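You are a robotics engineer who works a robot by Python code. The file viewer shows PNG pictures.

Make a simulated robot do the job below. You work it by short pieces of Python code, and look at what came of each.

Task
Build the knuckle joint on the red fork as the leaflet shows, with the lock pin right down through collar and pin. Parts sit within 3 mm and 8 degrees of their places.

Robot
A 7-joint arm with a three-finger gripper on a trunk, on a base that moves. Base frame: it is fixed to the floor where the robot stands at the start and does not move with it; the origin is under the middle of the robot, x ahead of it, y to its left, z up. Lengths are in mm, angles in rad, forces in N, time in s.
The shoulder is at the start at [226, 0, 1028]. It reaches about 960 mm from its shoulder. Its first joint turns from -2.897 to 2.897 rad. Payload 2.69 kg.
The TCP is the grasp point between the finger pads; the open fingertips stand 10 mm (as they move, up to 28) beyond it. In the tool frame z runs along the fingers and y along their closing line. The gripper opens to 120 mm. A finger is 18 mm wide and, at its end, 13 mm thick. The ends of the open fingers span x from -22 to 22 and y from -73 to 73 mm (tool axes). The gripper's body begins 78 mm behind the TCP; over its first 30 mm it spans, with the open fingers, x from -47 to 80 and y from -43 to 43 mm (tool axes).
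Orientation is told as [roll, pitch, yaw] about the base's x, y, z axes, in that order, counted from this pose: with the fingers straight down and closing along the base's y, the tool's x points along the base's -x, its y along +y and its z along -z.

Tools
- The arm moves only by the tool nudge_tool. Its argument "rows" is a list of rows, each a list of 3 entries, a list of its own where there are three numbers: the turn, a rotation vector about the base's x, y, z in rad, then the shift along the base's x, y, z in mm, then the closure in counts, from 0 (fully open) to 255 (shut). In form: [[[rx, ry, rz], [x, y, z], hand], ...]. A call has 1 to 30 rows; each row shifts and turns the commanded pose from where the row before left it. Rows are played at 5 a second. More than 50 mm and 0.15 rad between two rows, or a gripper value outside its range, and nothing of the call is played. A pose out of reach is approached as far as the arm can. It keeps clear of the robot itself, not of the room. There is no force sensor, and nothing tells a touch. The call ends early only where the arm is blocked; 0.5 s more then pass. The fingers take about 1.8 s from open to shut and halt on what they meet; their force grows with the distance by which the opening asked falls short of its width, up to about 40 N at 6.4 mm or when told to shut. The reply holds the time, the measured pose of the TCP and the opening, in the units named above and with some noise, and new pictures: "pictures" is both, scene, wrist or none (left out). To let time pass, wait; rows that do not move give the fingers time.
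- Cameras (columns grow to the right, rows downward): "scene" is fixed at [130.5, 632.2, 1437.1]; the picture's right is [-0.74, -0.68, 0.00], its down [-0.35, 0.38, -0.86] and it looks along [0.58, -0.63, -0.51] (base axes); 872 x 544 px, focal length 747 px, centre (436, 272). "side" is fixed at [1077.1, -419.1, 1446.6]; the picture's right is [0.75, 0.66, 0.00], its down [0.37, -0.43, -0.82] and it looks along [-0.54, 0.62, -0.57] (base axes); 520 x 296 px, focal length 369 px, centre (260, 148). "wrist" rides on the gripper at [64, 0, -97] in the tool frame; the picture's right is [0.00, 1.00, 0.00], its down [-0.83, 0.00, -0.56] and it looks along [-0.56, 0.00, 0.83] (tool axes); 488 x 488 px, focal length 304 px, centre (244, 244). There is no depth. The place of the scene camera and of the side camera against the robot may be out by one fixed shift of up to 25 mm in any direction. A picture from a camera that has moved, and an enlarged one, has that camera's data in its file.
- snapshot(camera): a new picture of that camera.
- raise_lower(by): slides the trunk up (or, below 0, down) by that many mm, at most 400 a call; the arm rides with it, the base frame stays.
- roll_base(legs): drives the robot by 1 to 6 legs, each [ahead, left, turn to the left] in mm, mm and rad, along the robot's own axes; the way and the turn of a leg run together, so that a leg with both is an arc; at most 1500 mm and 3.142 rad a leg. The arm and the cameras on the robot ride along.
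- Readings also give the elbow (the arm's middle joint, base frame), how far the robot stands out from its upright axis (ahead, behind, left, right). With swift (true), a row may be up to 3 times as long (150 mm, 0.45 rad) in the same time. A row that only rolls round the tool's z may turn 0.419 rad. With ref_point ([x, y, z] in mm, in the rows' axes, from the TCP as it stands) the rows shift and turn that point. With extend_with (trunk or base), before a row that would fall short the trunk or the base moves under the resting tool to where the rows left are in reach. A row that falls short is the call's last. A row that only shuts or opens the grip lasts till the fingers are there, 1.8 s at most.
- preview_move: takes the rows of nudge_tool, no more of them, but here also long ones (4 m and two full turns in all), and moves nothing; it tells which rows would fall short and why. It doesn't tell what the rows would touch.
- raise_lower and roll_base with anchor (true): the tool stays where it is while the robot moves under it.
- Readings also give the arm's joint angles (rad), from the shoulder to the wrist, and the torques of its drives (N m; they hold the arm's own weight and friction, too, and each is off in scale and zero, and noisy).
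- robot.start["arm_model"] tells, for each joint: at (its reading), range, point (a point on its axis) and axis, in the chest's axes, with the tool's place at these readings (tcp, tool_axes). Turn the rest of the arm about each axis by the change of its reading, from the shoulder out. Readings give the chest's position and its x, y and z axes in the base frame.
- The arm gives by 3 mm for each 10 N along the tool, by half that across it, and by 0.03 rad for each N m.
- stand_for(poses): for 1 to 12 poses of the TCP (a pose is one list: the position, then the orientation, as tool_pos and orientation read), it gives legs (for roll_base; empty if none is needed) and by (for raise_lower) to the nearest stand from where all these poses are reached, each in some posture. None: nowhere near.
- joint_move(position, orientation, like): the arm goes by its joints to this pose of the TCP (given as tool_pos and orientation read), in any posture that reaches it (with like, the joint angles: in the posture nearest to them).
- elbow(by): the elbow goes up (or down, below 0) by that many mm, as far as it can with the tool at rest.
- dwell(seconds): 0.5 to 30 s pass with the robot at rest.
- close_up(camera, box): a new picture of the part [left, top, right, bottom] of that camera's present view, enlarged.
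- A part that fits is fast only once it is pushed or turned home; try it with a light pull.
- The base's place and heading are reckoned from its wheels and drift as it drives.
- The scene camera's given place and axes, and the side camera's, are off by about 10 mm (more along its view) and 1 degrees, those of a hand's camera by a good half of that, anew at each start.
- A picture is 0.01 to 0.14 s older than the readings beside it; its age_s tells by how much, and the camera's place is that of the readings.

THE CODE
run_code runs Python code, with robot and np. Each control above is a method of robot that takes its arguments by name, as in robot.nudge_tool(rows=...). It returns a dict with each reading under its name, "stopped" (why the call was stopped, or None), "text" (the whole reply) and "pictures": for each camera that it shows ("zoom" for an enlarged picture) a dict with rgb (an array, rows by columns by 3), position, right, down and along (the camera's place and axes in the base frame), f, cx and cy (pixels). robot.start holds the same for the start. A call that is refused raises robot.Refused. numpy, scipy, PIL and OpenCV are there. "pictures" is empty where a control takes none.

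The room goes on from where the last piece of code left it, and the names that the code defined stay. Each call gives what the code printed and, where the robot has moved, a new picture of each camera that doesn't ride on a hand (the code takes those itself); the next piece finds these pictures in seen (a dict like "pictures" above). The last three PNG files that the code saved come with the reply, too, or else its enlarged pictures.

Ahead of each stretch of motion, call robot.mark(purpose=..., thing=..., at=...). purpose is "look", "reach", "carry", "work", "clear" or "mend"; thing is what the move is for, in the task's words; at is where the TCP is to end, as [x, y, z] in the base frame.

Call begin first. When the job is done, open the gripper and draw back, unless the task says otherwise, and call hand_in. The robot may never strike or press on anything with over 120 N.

Request:
begin()

```text
The code runs in /workdir/runs/start0.
time_s: 0.0
tool_pos: [483.0, -181.7, 999.5]
orientation: [0.001, 0.0, 0.0]
finger_gap: 119.8
joint angles: [1.747, 1.731, -1.0, 2.238, -1.068, 1.897, -2.52]
joint torques: [0.0, 8.83, 8.31, -5.54, 0.03, 0.02, -0.03]
elbow: [192.6, -351.5, 1103.2]
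trunk travel left (down, up): [-605.0, 9.0]
robot x, y, heading: [-0.7, 1.9, -0.001]
stands out: [535.0, 306.0, 306.0, 426.0]
chest position: [126.1, -0.4, 1027.9]
chest axes: [[1.0, 0.0, 0.0], [0.0, 1.0, 0.0], [0.0, 0.0, 1.0]]
at 0 s; pictures: scene, side
```

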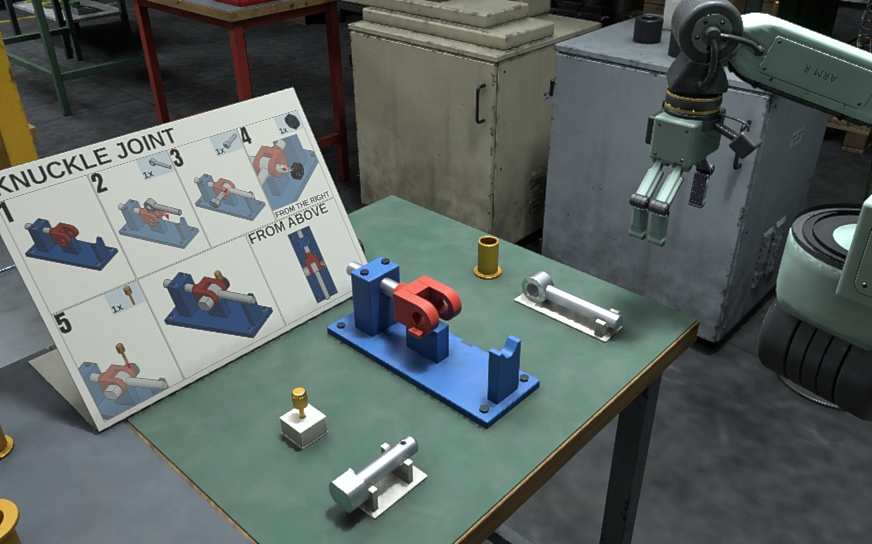

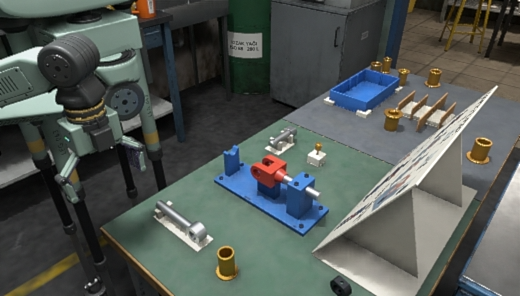

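```python
import numpy as np, cv2
from PIL import Image
print(robot.start.keys())
print({k:v for k,v in robot.start.items() if k not in ('pictures','text')})
for k,p in robot.start['pictures'].items():
    print(k,{a:b for a,b in p.items() if a!='rgb'})
r=robot.close_up(camera='scene',box=[0,80,190,290])
print(r['text'])
r=robot.close_up(camera='scene',box=[160,80,370,300])
r=robot.close_up(camera='scene',box=[40,240,300,440])
```

```text
dict_keys(['stopped', 'text', 'time_s', 'tool_pos', 'orientation', 'finger_gap', 'joint angles', 'joint torques', 'elbow', 'trunk travel left (down, up)', 'robot x, y, heading', 'stands out', 'chest position', 'chest axes', 'pictures', 'arm_model'])
{'stopped': None, 'time_s': 0.0, 'tool_pos': [483.0, -181.7, 999.5], 'orientation': [0.001, 0.0, 0.0], 'finger_gap': 119.8, 'joint angles': [1.747, 1.731, -1.0, 2.238, -1.068, 1.897, -2.52], 'joint torques': [0.0, 8.83, 8.31, -5.54, 0.03, 0.02, -0.03], 'elbow': [192.6, -351.5, 1103.2], 'trunk travel left (down, up)': [-605.0, 9.0], 'robot x, y, heading': [-0.7, 1.9, -0.001], 'stands out': [535.0, 306.0, 306.0, 426.0], 'chest position': [126.1, -0.4, 1027.9], 'chest axes': [[1.0, 0.0, 0.0], [0.0, 1.0, 0.0], [0.0, 0.0, 1.0]], 'arm_model': {'at': [1.74742, 1.73206, -0.9999, 2.23681, -1.06867, 1.89665, -2.52043], 'range': [[-2.86234, 2.86234], [-1.15192, 2.16421], [-2.56563, 2.56563], [0.03491, 2.56563], [-2.86234, 2.86234], [-2.00713, 2.00713], [-3.00197, 3.00197]], 'point': [[100.0, 0.0, 100.0], [100.0, 0.0, 0.0], [81.3, -104.9, 17.3], [67.3, -352.0, 76.6], [169.7, -316.8, 129.6], [358.3, -181.8, 208.0], [358.3, -181.8, 138.0]], 'axis': [[0.0, 0.0, -1.0], [-0.9844, 0.1757, 0.0], [-0.1734, -0.9717, 0.1606], [-0.5083, 0.228, 0.8305], [0.7704, 0.5514, 0.3201], [-0.582, 0.8132, 0.0], [0.0, 0.0, -1.0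]], 'slides': [False, False, False, False, False, False, False], 'tcp': [358.2, -181.8, -27.4], 'tool_axes': [[-1.0, 0.0, 0.0], [0.0, 1.0, 0.0], [0.0, 0.0, -1.0]]}}
scene {'position': array([ 130.5,  632.2, 1437.1]), 'right': array([-0.7365, -0.6764,  0.    ]), 'down': array([-0.3478,  0.3787, -0.8577]), 'along': array([ 0.5802, -0.6317, -0.5141]), 'f': 747.3, 'cx': 436.0, 'cy': 272.0, 'age_s': 0.045}
wrist {'position': array([ 421.3, -181.7, 1096.3]), 'right': array([-5.e-03,  1.e+00, -8.e-04]), 'down': array([0.8311, 0.0047, 0.5561]), 'along': array([ 0.5561,  0.0021, -0.8311]), 'f': 303.7, 'cx': 244.0, 'cy': 244.0, 'age_s': 0.049}
side {'position': array([1077.1, -419.1, 1446.6]), 'right': array([0.7511, 0.6601, 0.    ]), 'down': array([ 0.3741, -0.4256, -0.824 ]), 'along': array([-0.5439,  0.6189, -0.5666]), 'f': 369.3, 'cx': 260.0, 'cy': 148.0, 'age_s': 0.037}
2.59 times; it has an f, cx and cy of its own
at 0 s; pictures: 002_zoom.png, 003_zoom.png, 004_zoom.png
```

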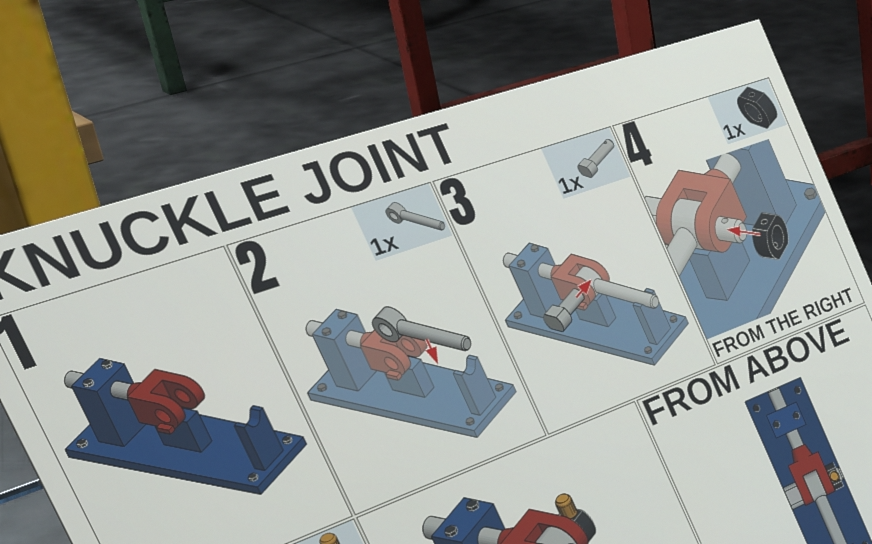

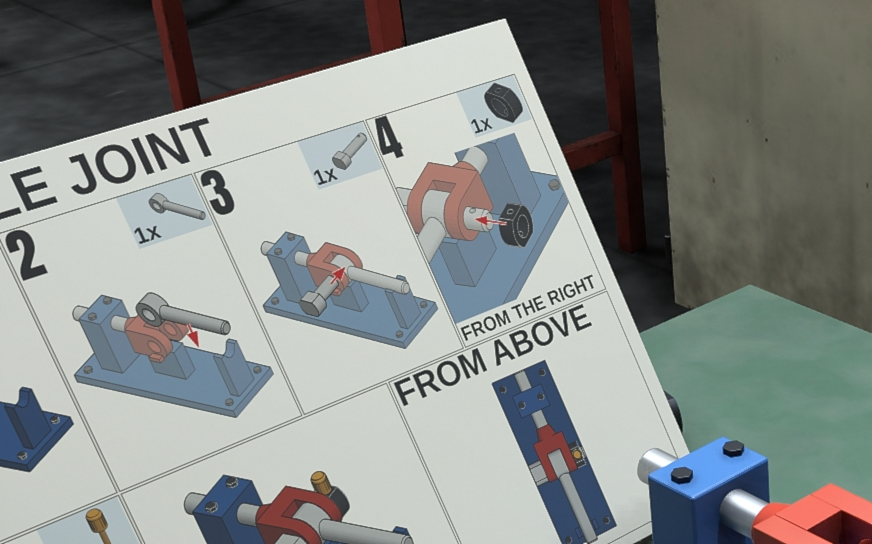

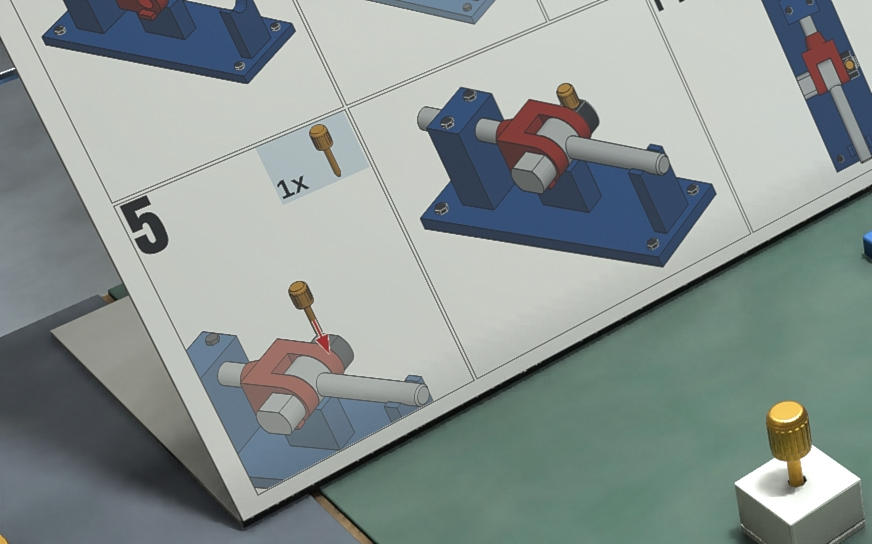

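```python
def zoom(cam,box,name=None):
    r=robot.close_up(camera=cam,box=box)
    p=r['pictures']['zoom']
    if name: Image.fromarray(p['rgb']).save(name)
    return p
z1=zoom('scene',[215,105,345,215],'a.png')
z2=zoom('scene',[240,210,370,310],'b.png')
z3=zoom('scene',[150,255,290,345],'c.png')
```

```text
at 0 s; pictures: a.png, b.png, c.png
```

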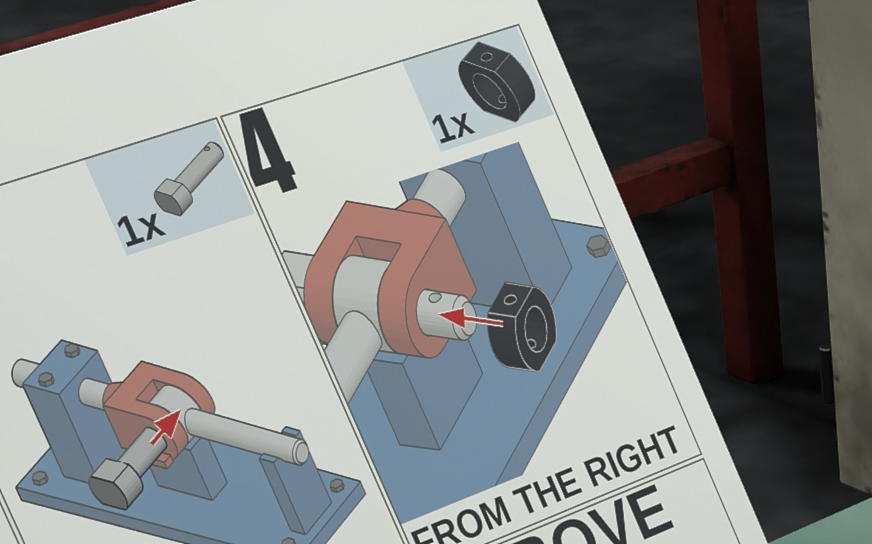

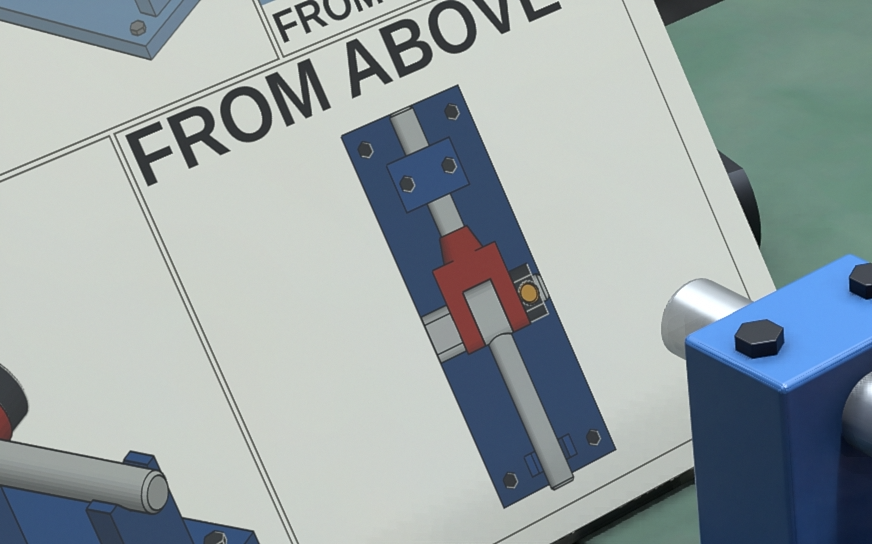

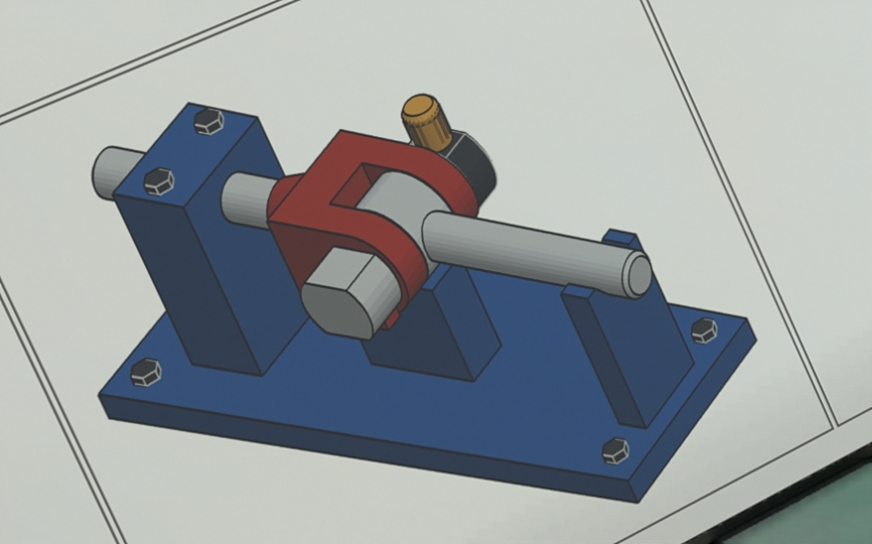

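```python
z4=zoom('scene',[320,245,550,435],'a.png')
z5=zoom('scene',[500,260,640,350],'b.png')
z6=zoom('scene',[270,375,440,525],'c.png')
```

```text
at 0 s; pictures: a.png, b.png, c.png
```

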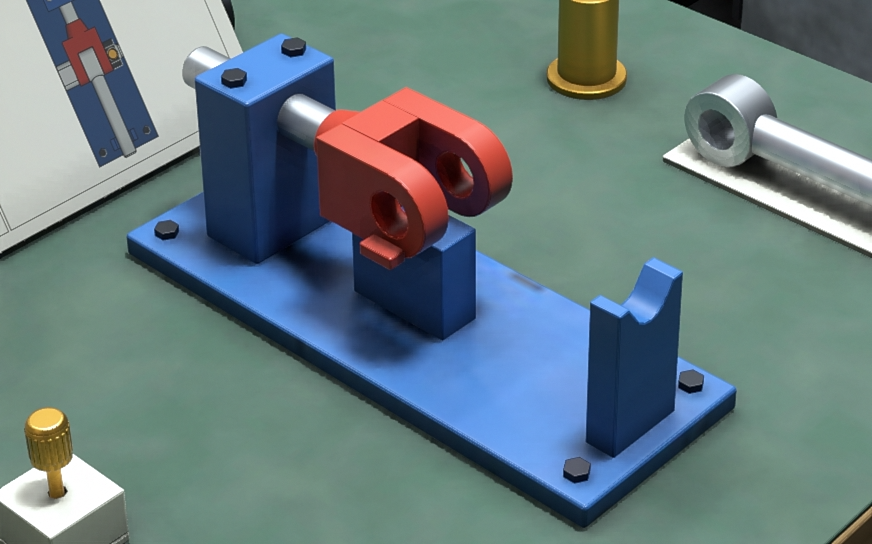

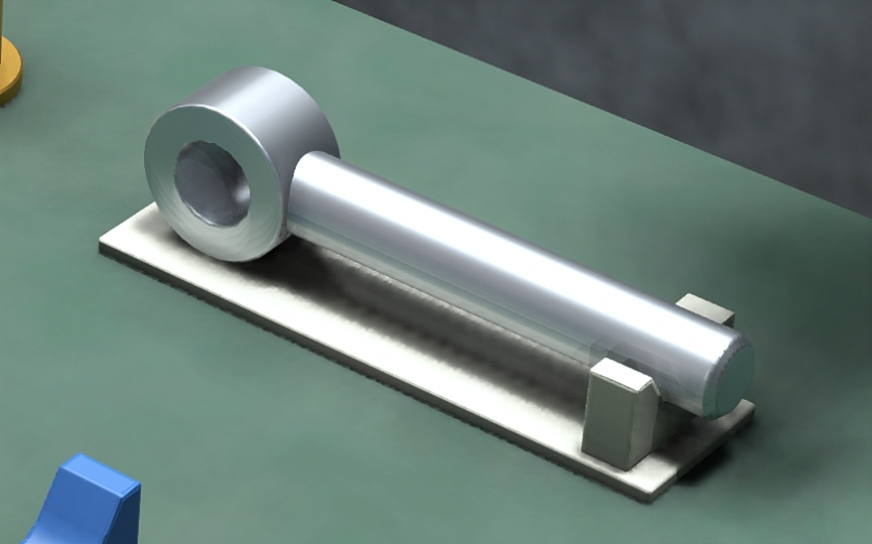

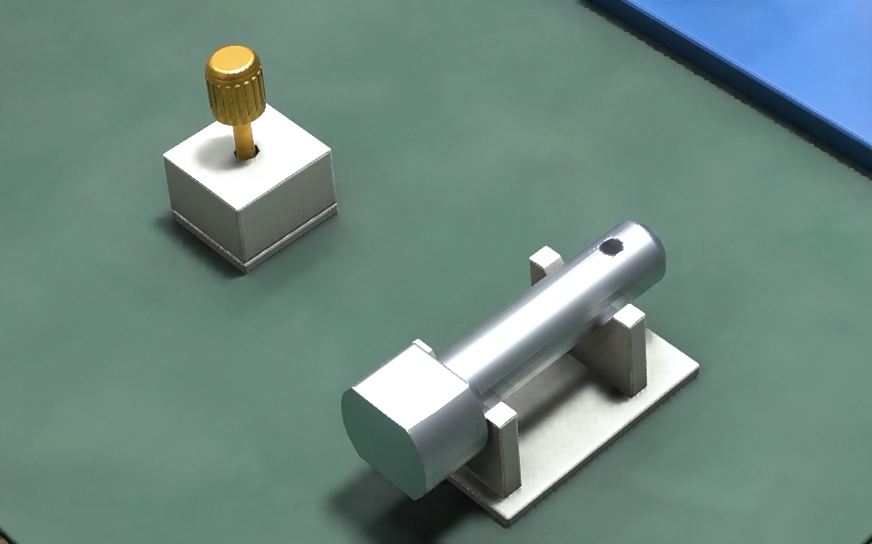

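```python
z7=zoom('side',[205,115,345,240],'a.png')
z8=zoom('side',[300,246,387,296],'b.png')
z9=zoom('side',[140,190,250,290],'c.png')
```

```text
at 0 s; pictures: a.png, b.png, c.png
```

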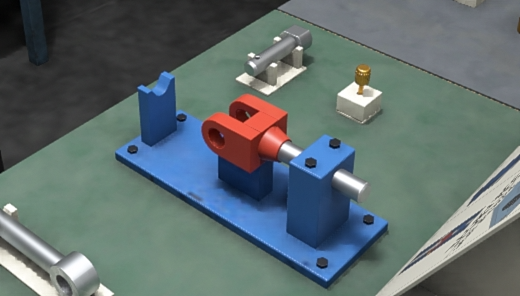

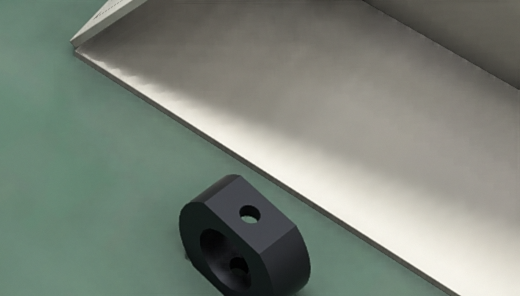

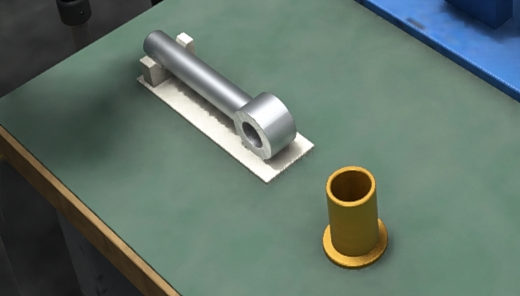

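```python
def snap(cam,name=None):
    r=robot.snapshot(camera=cam)
    p=r['pictures'][cam]
    if name: Image.fromarray(p['rgb']).save(name)
    return p
w0=snap('wrist')
Image.fromarray(w0['rgb']).resize((976,976),Image.LANCZOS).save('a.png')
def ray(p,u,v):
    d=np.array(p['along'])+np.array(p['right'])*(u-p['cx'])/p['f']+np.array(p['down'])*(v-p['cy'])/p['f']
    return np.array(p['position'],float),d/np.linalg.norm(d)
def tri(*obs):
    A=np.zeros((3,3));b=np.zeros(3);rs=[]
    for p,u,v in obs:
        o,d=ray(p,u,v);M=np.eye(3)-np.outer(d,d);A+=M;b+=M@o;rs.append((o,M))
    X=np.linalg.solve(A,b)
    return X,[round(float(np.linalg.norm(M@(X-o))),1) for o,M in rs]
def onz(p,u,v,z):
    o,d=ray(p,u,v);return o+d*(z-o[2])/d[2]
def proj(p,X):
    X=np.atleast_2d(X)-np.array(p['position'])
    z=X@np.array(p['along'])
    return np.c_[p['cx']+p['f']*(X@np.array(p['right']))/z,p['cy']+p['f']*(X@np.array(p['down']))/z]
np.set_printoptions(precision=2,suppress=True,linewidth=150)
print({a:b for a,b in w0.items() if a!='rgb'})
print({a:b for a,b in z4.items() if a!='rgb'})
# bolts
print(tri((z4,233,76),(z7,335,144)))
print(tri((z4,293,45),(z7,312,162)))
print(tri((z4,166,228),(z7,368,219)))
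print(tri((z4,577,467),(z7,181,117)))
print(tri((z4,691,379),(z7,132,149)))
print('lockpin',tri((z6,234,57),(z7,363,68)))
```

```text
{'position': array([ 421.3, -181.7, 1096.3]), 'right': array([-0.01,  1.  , -0.  ]), 'down': array([0.83, 0.  , 0.56]), 'along': array([ 0.56,  0.  , -0.83]), 'f': 303.7, 'cx': 244.0, 'cy': 244.0, 'age_s': 0.049}
{'position': array([ 130.5,  632.2, 1437.1]), 'right': array([-0.74, -0.68,  0.  ]), 'down': array([-0.35,  0.38, -0.86]), 'along': array([ 0.58, -0.63, -0.51]), 'f': 2139.7, 'cx': 438.9, 'cy': 77.3, 'age_s': 0.045}
(array([745.75, 101.68, 954.95]), [3.9, 3.9])
(array([745.21,  66.63, 955.91]), [4.6, 4.6])
(array([776.97, 121.13, 869.09]), [4.2, 4.2])
(array([532.01, 121.45, 868.52]), [4.9, 4.9])
(array([531.47,  47.6 , 868.77]), [5.2, 5.2])
lockpin (array([664.85, 273.59, 913.96]), [3.7, 3.7])
at 0 s; pictures: a.png
```

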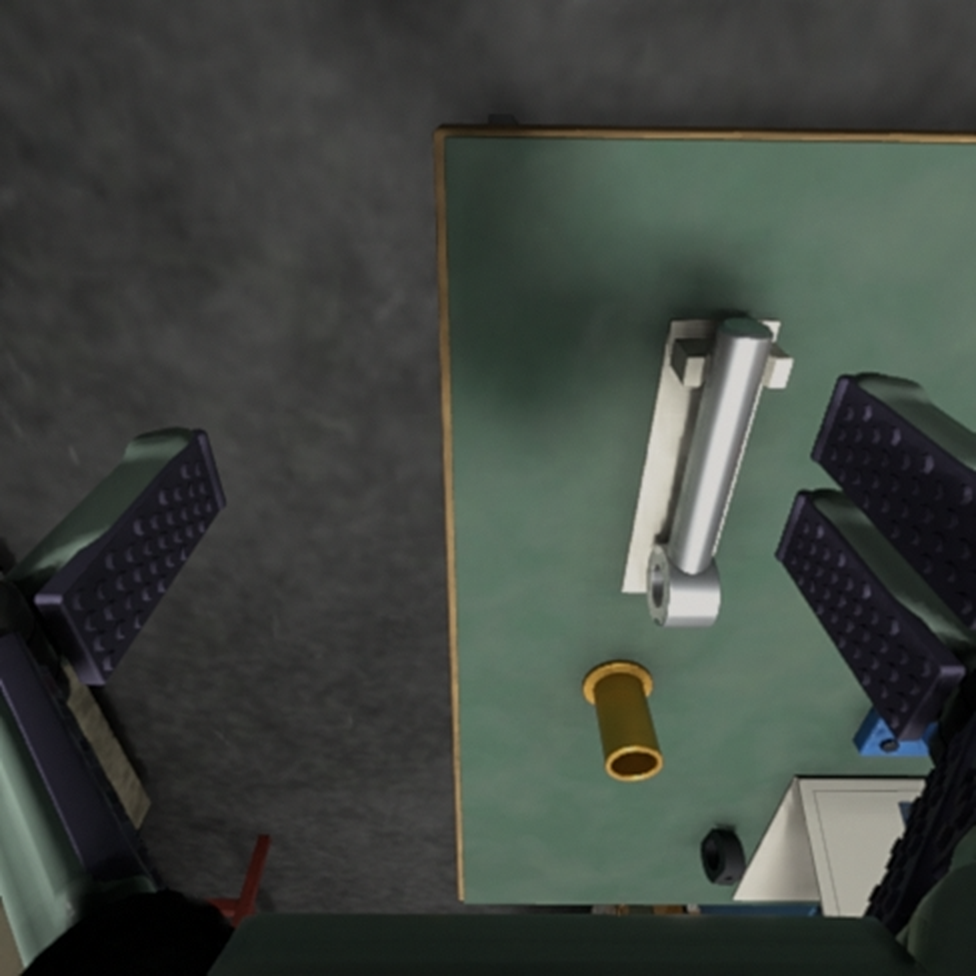

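```python
Z={}
def zs(key,cam,cx,cy,k=6,name=None):
    W,H={'scene':(872,544),'side':(520,296),'wrist':(488,488)}[cam]
    w,h=W/k,H/k
    l=min(max(cx-w/2,0),W-w);t=min(max(cy-h/2,0),H-h)
    p=zoom(cam,[l,t,l+w,t+h]);p['cam']=cam;Z[key]=p
    if name: Image.fromarray(p['rgb']).save(name)
    return p
zs('s1','scene',390,295,6,'a.png')
zs('s2','scene',440,320,6,'b.png')
zs('s3','scene',495,382,5.5,'c.png')
for k in ('s1','s2','s3'): print(Z[k]['f'],Z[k]['cx'],Z[k]['cy'])
```

```text
4481.8 711.9 134.1
4481.8 412.0 -15.9
4106.5 111.8 -332.4
at 0 s; pictures: a.png, b.png, c.png
```

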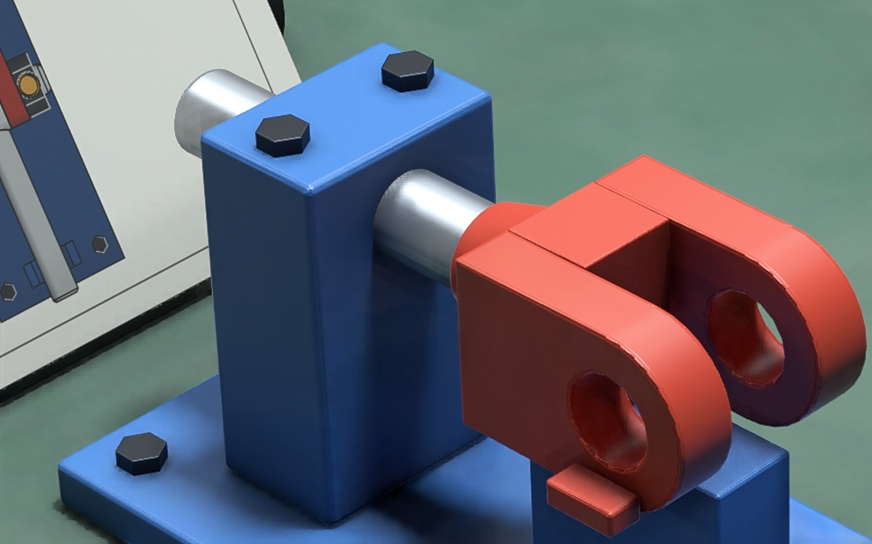

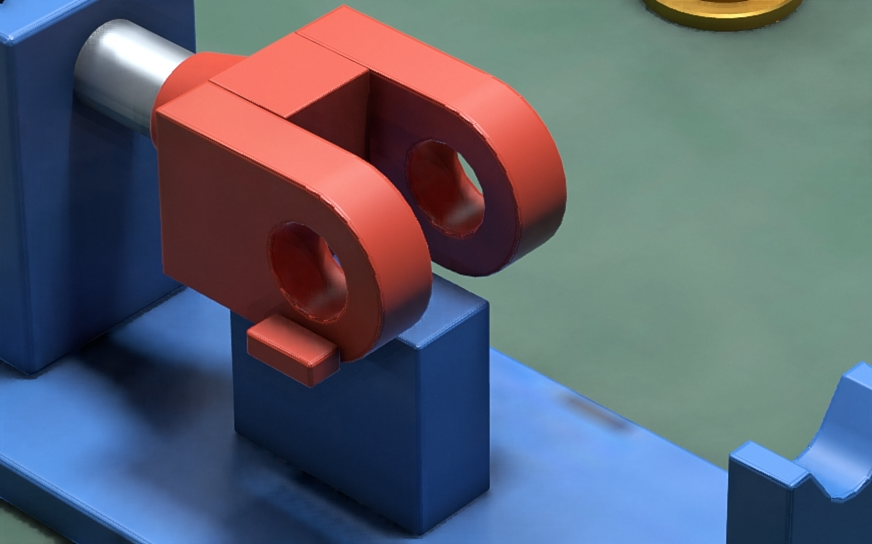

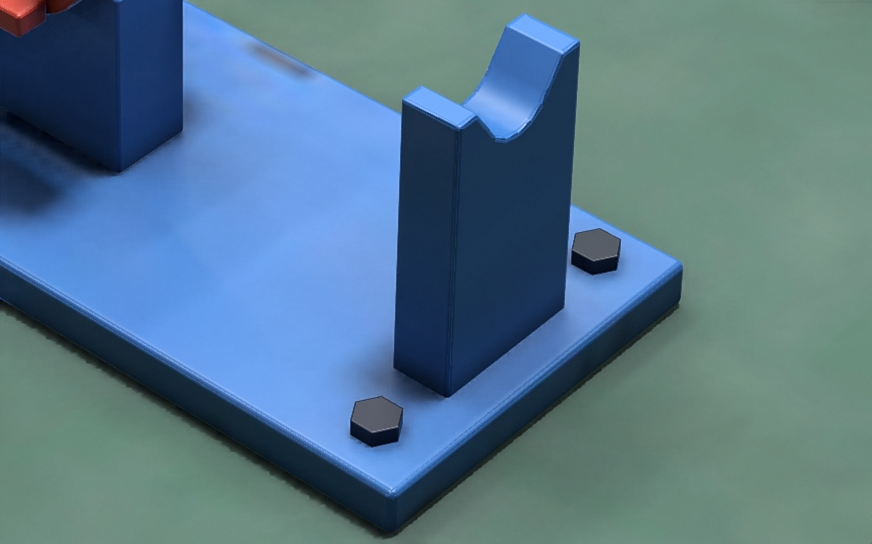

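```python
def zs(key,cam,cx,cy,k=6,name=None,up=1):
    W,H={'scene':(872,544),'side':(520,296),'wrist':(488,488)}[cam]
    w,h=W/k,H/k
    l=min(max(cx-w/2,0),W-w);t=min(max(cy-h/2,0),H-h)
    p=zoom(cam,[l,t,l+w,t+h]);p['cam']=cam
    if up!=1: p=ups(p,up)
    Z[key]=p
    if name: Image.fromarray(p['rgb']).save(name)
    return p
def ups(p,up):
    p=dict(p)
    p['rgb']=cv2.resize(p['rgb'],None,fx=up,fy=up,interpolation=cv2.INTER_CUBIC)
    p['f']*=up;p['cx']*=up;p['cy']*=up
    return p
zs('d1','side',298,208,5.5,'a.png',2)
zs('d2','side',252,168,5.5,'b.png',2)
zs('d3','side',295,147,6,'c.png',2)
```

```text
at 0 s; pictures: a.png, b.png, c.png
```

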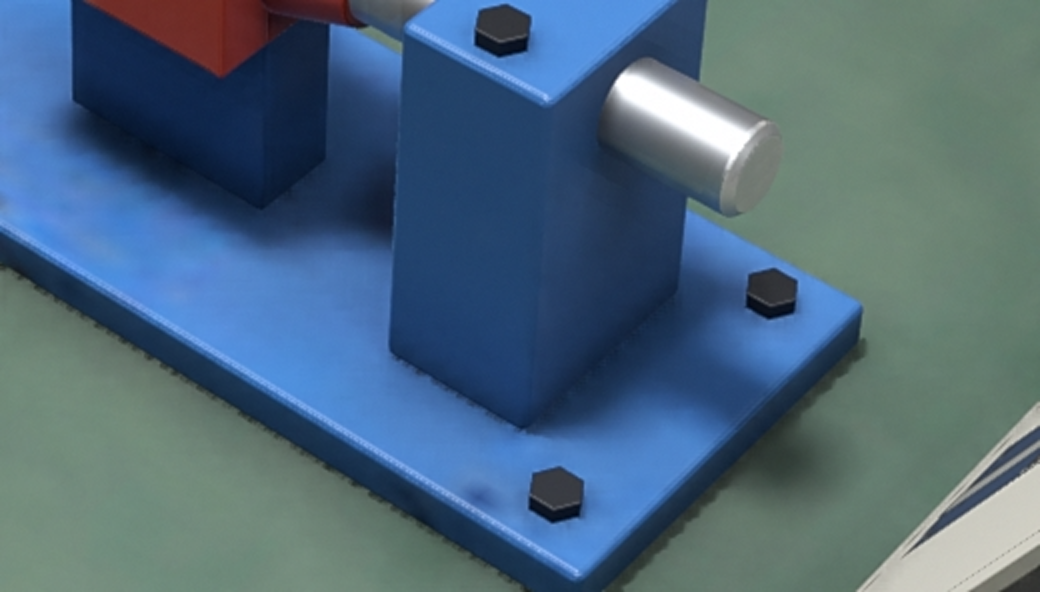

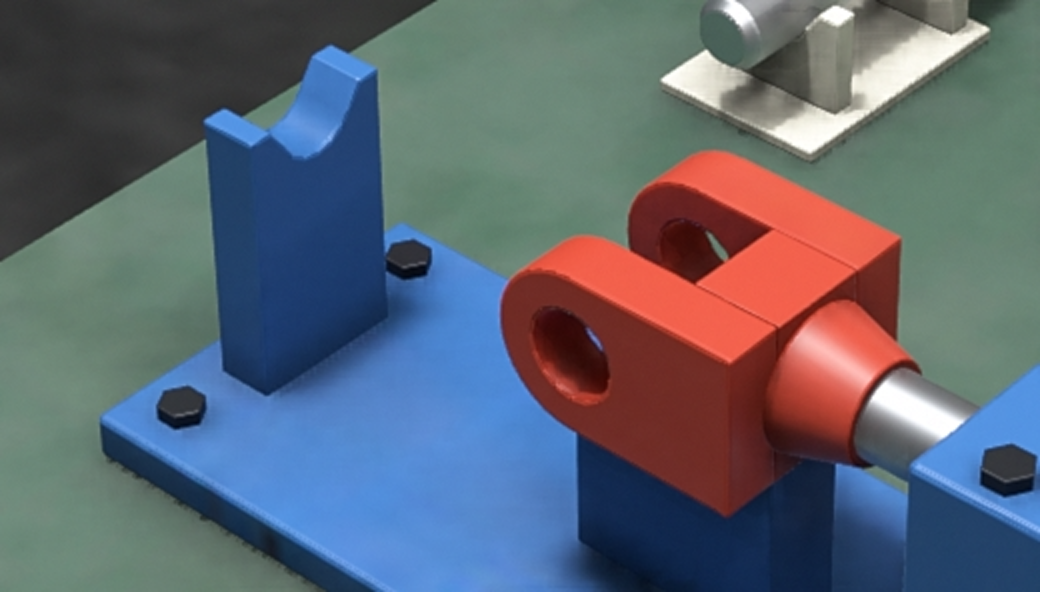

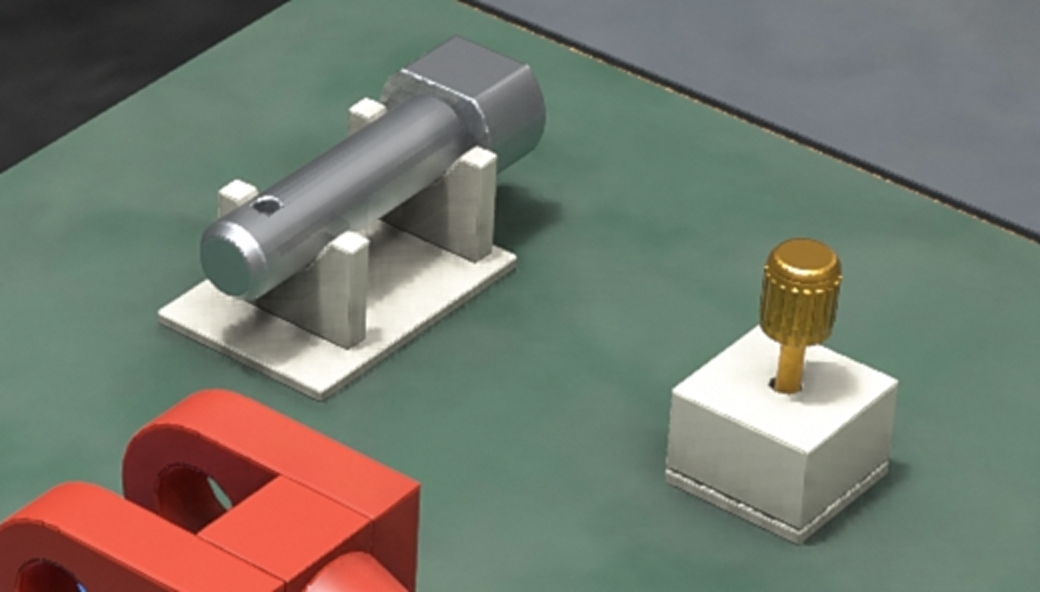

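```python
zs('d4','side',185,226,5.5,'a.png',2)
zs('w1','wrist',352,235,2.8,'b.png',2)
zs('w2','wrist',370,392,3.2,'c.png',2)
```

```text
at 0 s; pictures: a.png, b.png, c.png
```

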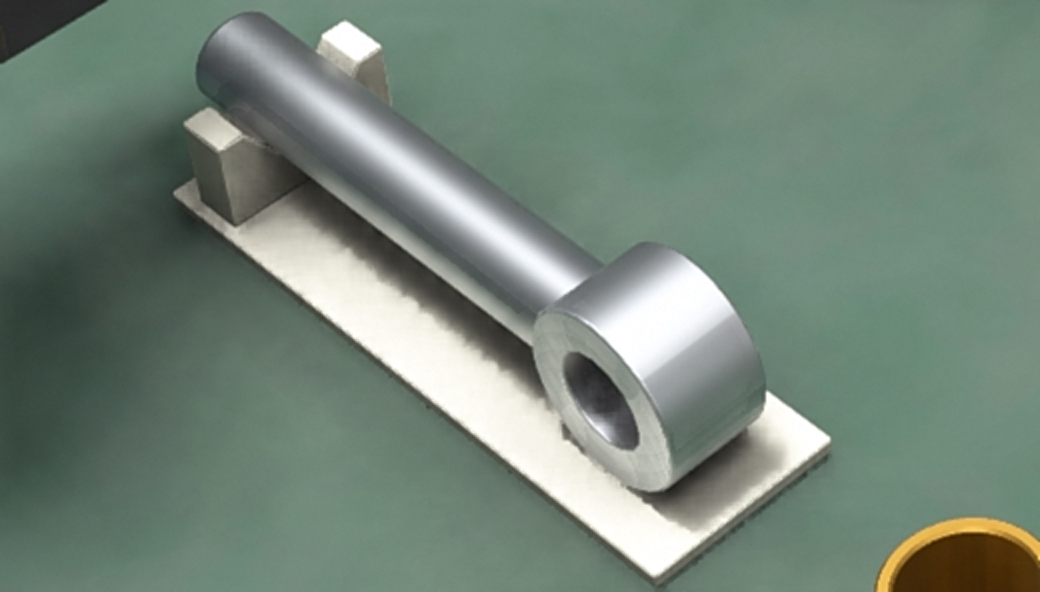

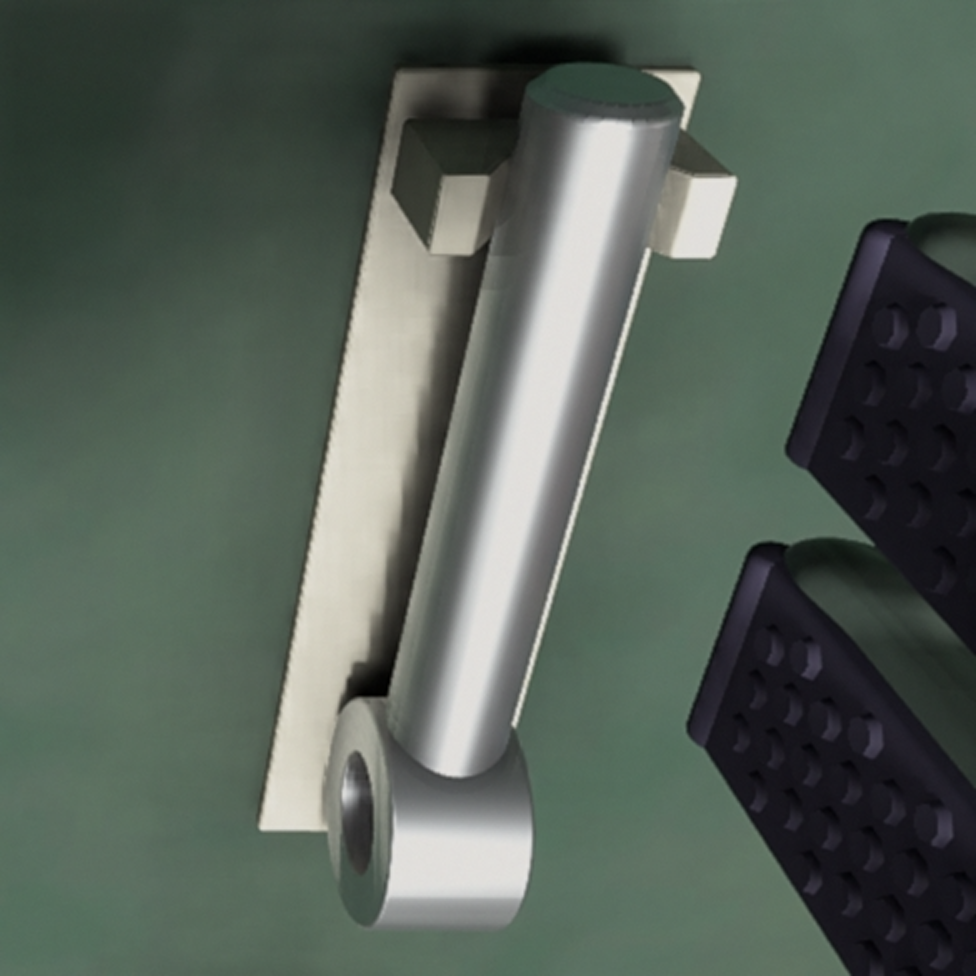

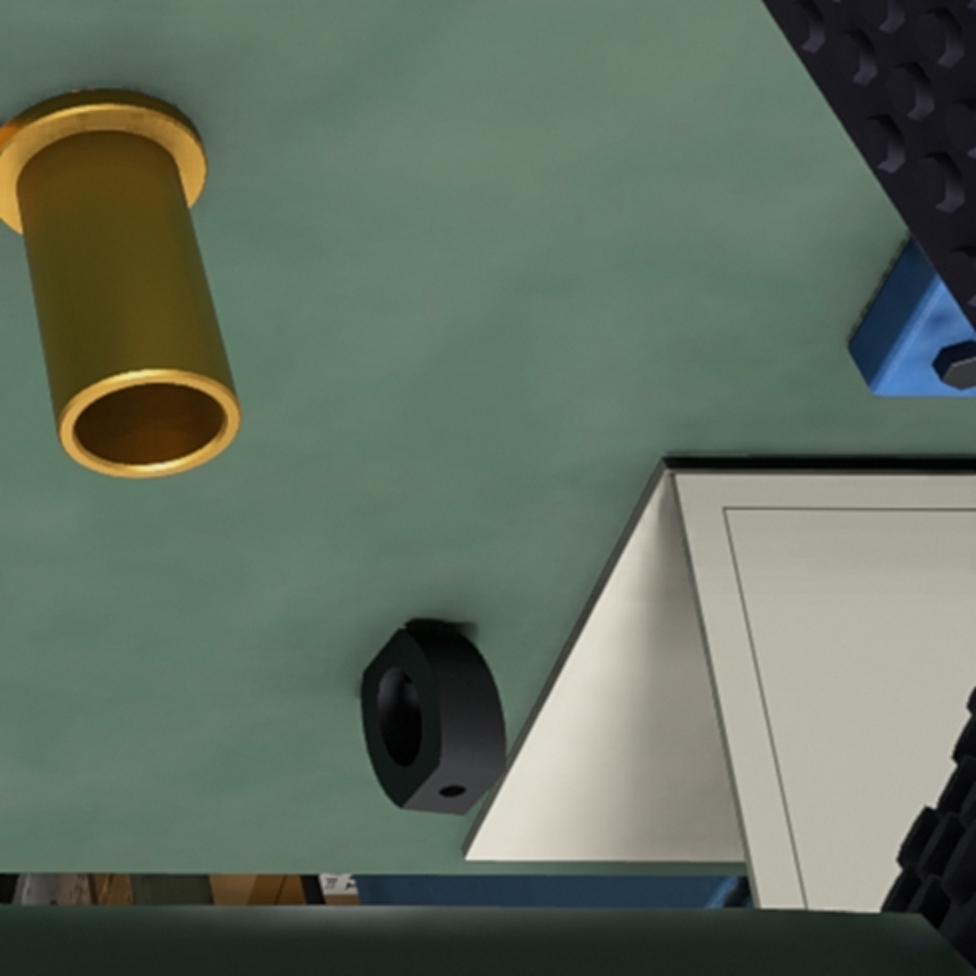

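```python
zs('s4','scene',440,235,5,'a.png')
zs('s5','scene',650,285,4,'b.png')
zs('d5','side',270,260,3.2,'c.png',2)
```

```text
at 0 s; pictures: a.png, b.png, c.png
```

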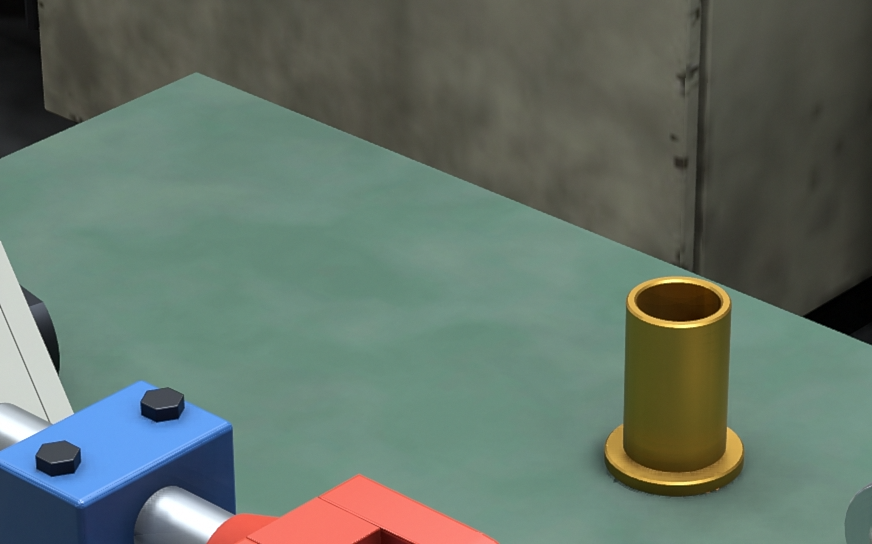

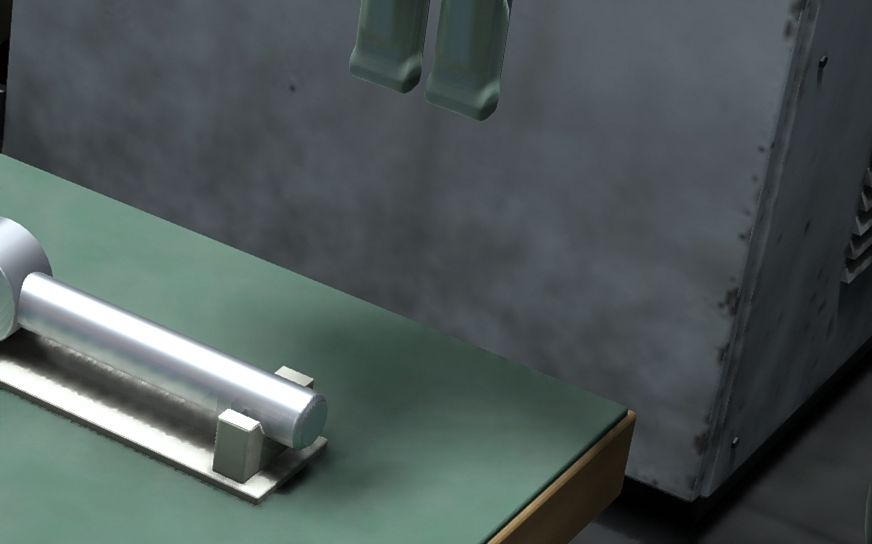

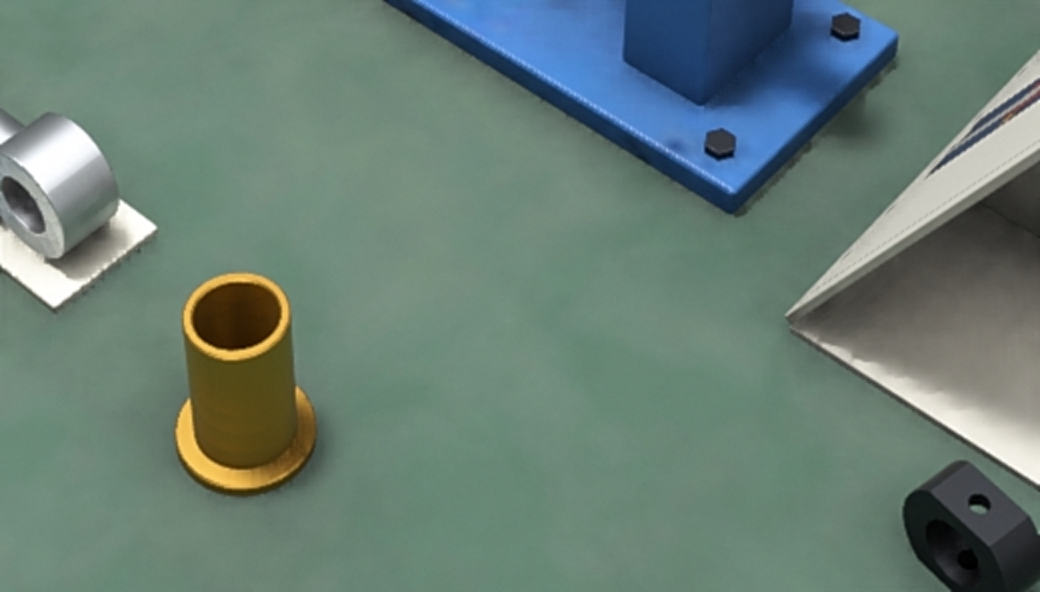

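```python
zs('s6','scene',675,200,5,'a.png')
zs('d6','side',100,195,2.8,'b.png',2)
zs('w3','wrist',235,80,6,'c.png',1)
```

```text
at 0 s; pictures: a.png, b.png, c.png
```

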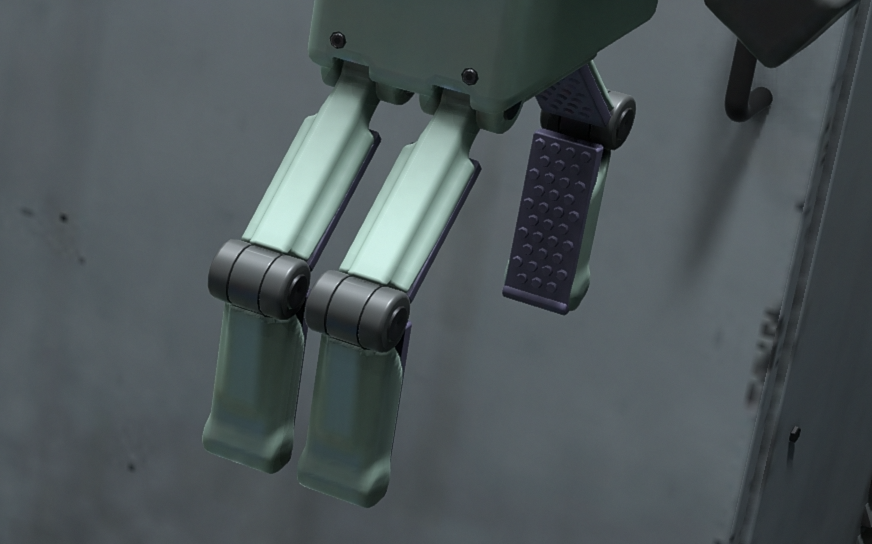

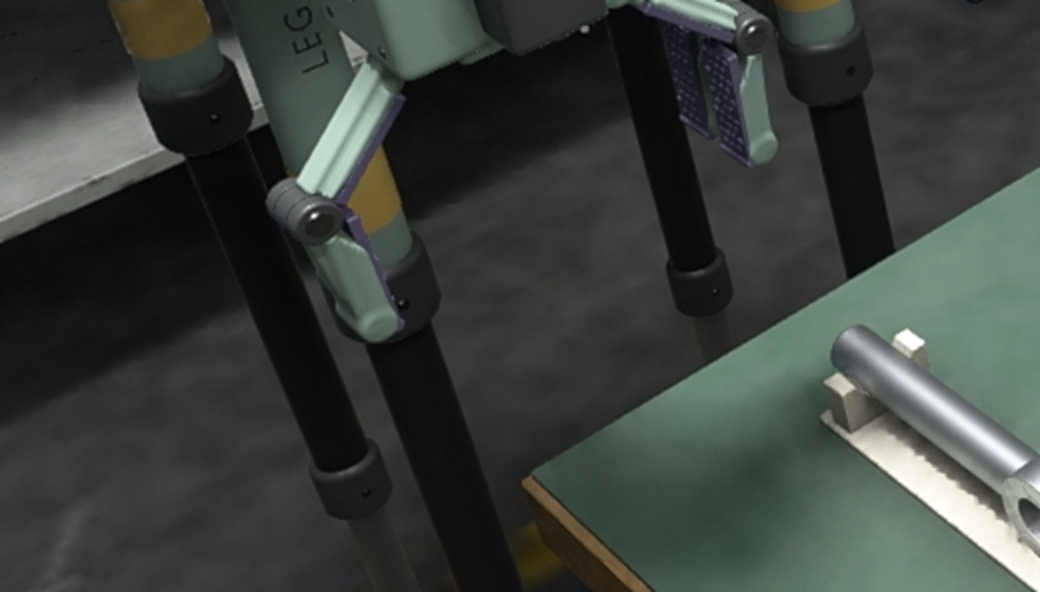

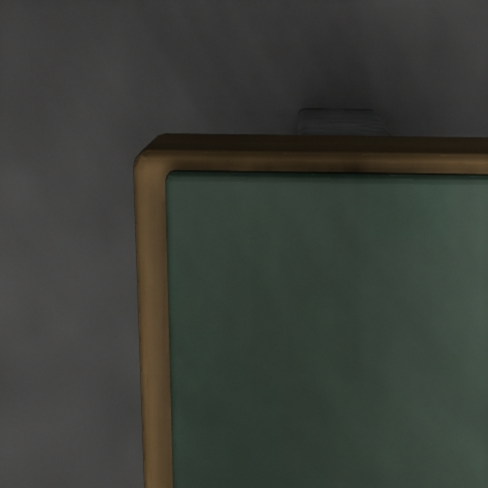

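```python
zs('w4','wrist',70,275,3.2,'a.png',2)
zs('w5','wrist',420,280,2.4,'b.png',2)
zs('w6','wrist',260,430,4,'c.png',1)
print(robot.snapshot(camera='wrist').keys())
for k in ('w1','w2','w3','w4','w5','w6'):
    print(k,Z[k]['position'],np.round(Z[k]['along'],4).tolist(),np.round(Z[k]['right'],4).tolist())
```

```text
dict_keys(['stopped', 'text', 'taken', 'pictures'])
w1 [ 421.3 -181.7 1096.3] [0.5561, 0.0021, -0.8311] [-0.005, 1.0, -0.0008]
w2 [ 421.3 -181.7 1096.3] [0.5561, 0.0021, -0.8311] [-0.005, 1.0, -0.0008]
w3 [ 421.3 -181.7 1096.3] [0.5561, 0.0021, -0.8311] [-0.005, 1.0, -0.0008]
w4 [ 421.3 -181.7 1096.3] [0.5561, 0.0021, -0.8311] [-0.005, 1.0, -0.0008]
w5 [ 421.3 -181.7 1096.3] [0.5561, 0.0021, -0.8311] [-0.005, 1.0, -0.0008]
w6 [ 421.3 -181.7 1096.3] [0.5561, 0.0021, -0.8311] [-0.005, 1.0, -0.0008]
at 0 s; pictures: a.png, b.png, c.png
```

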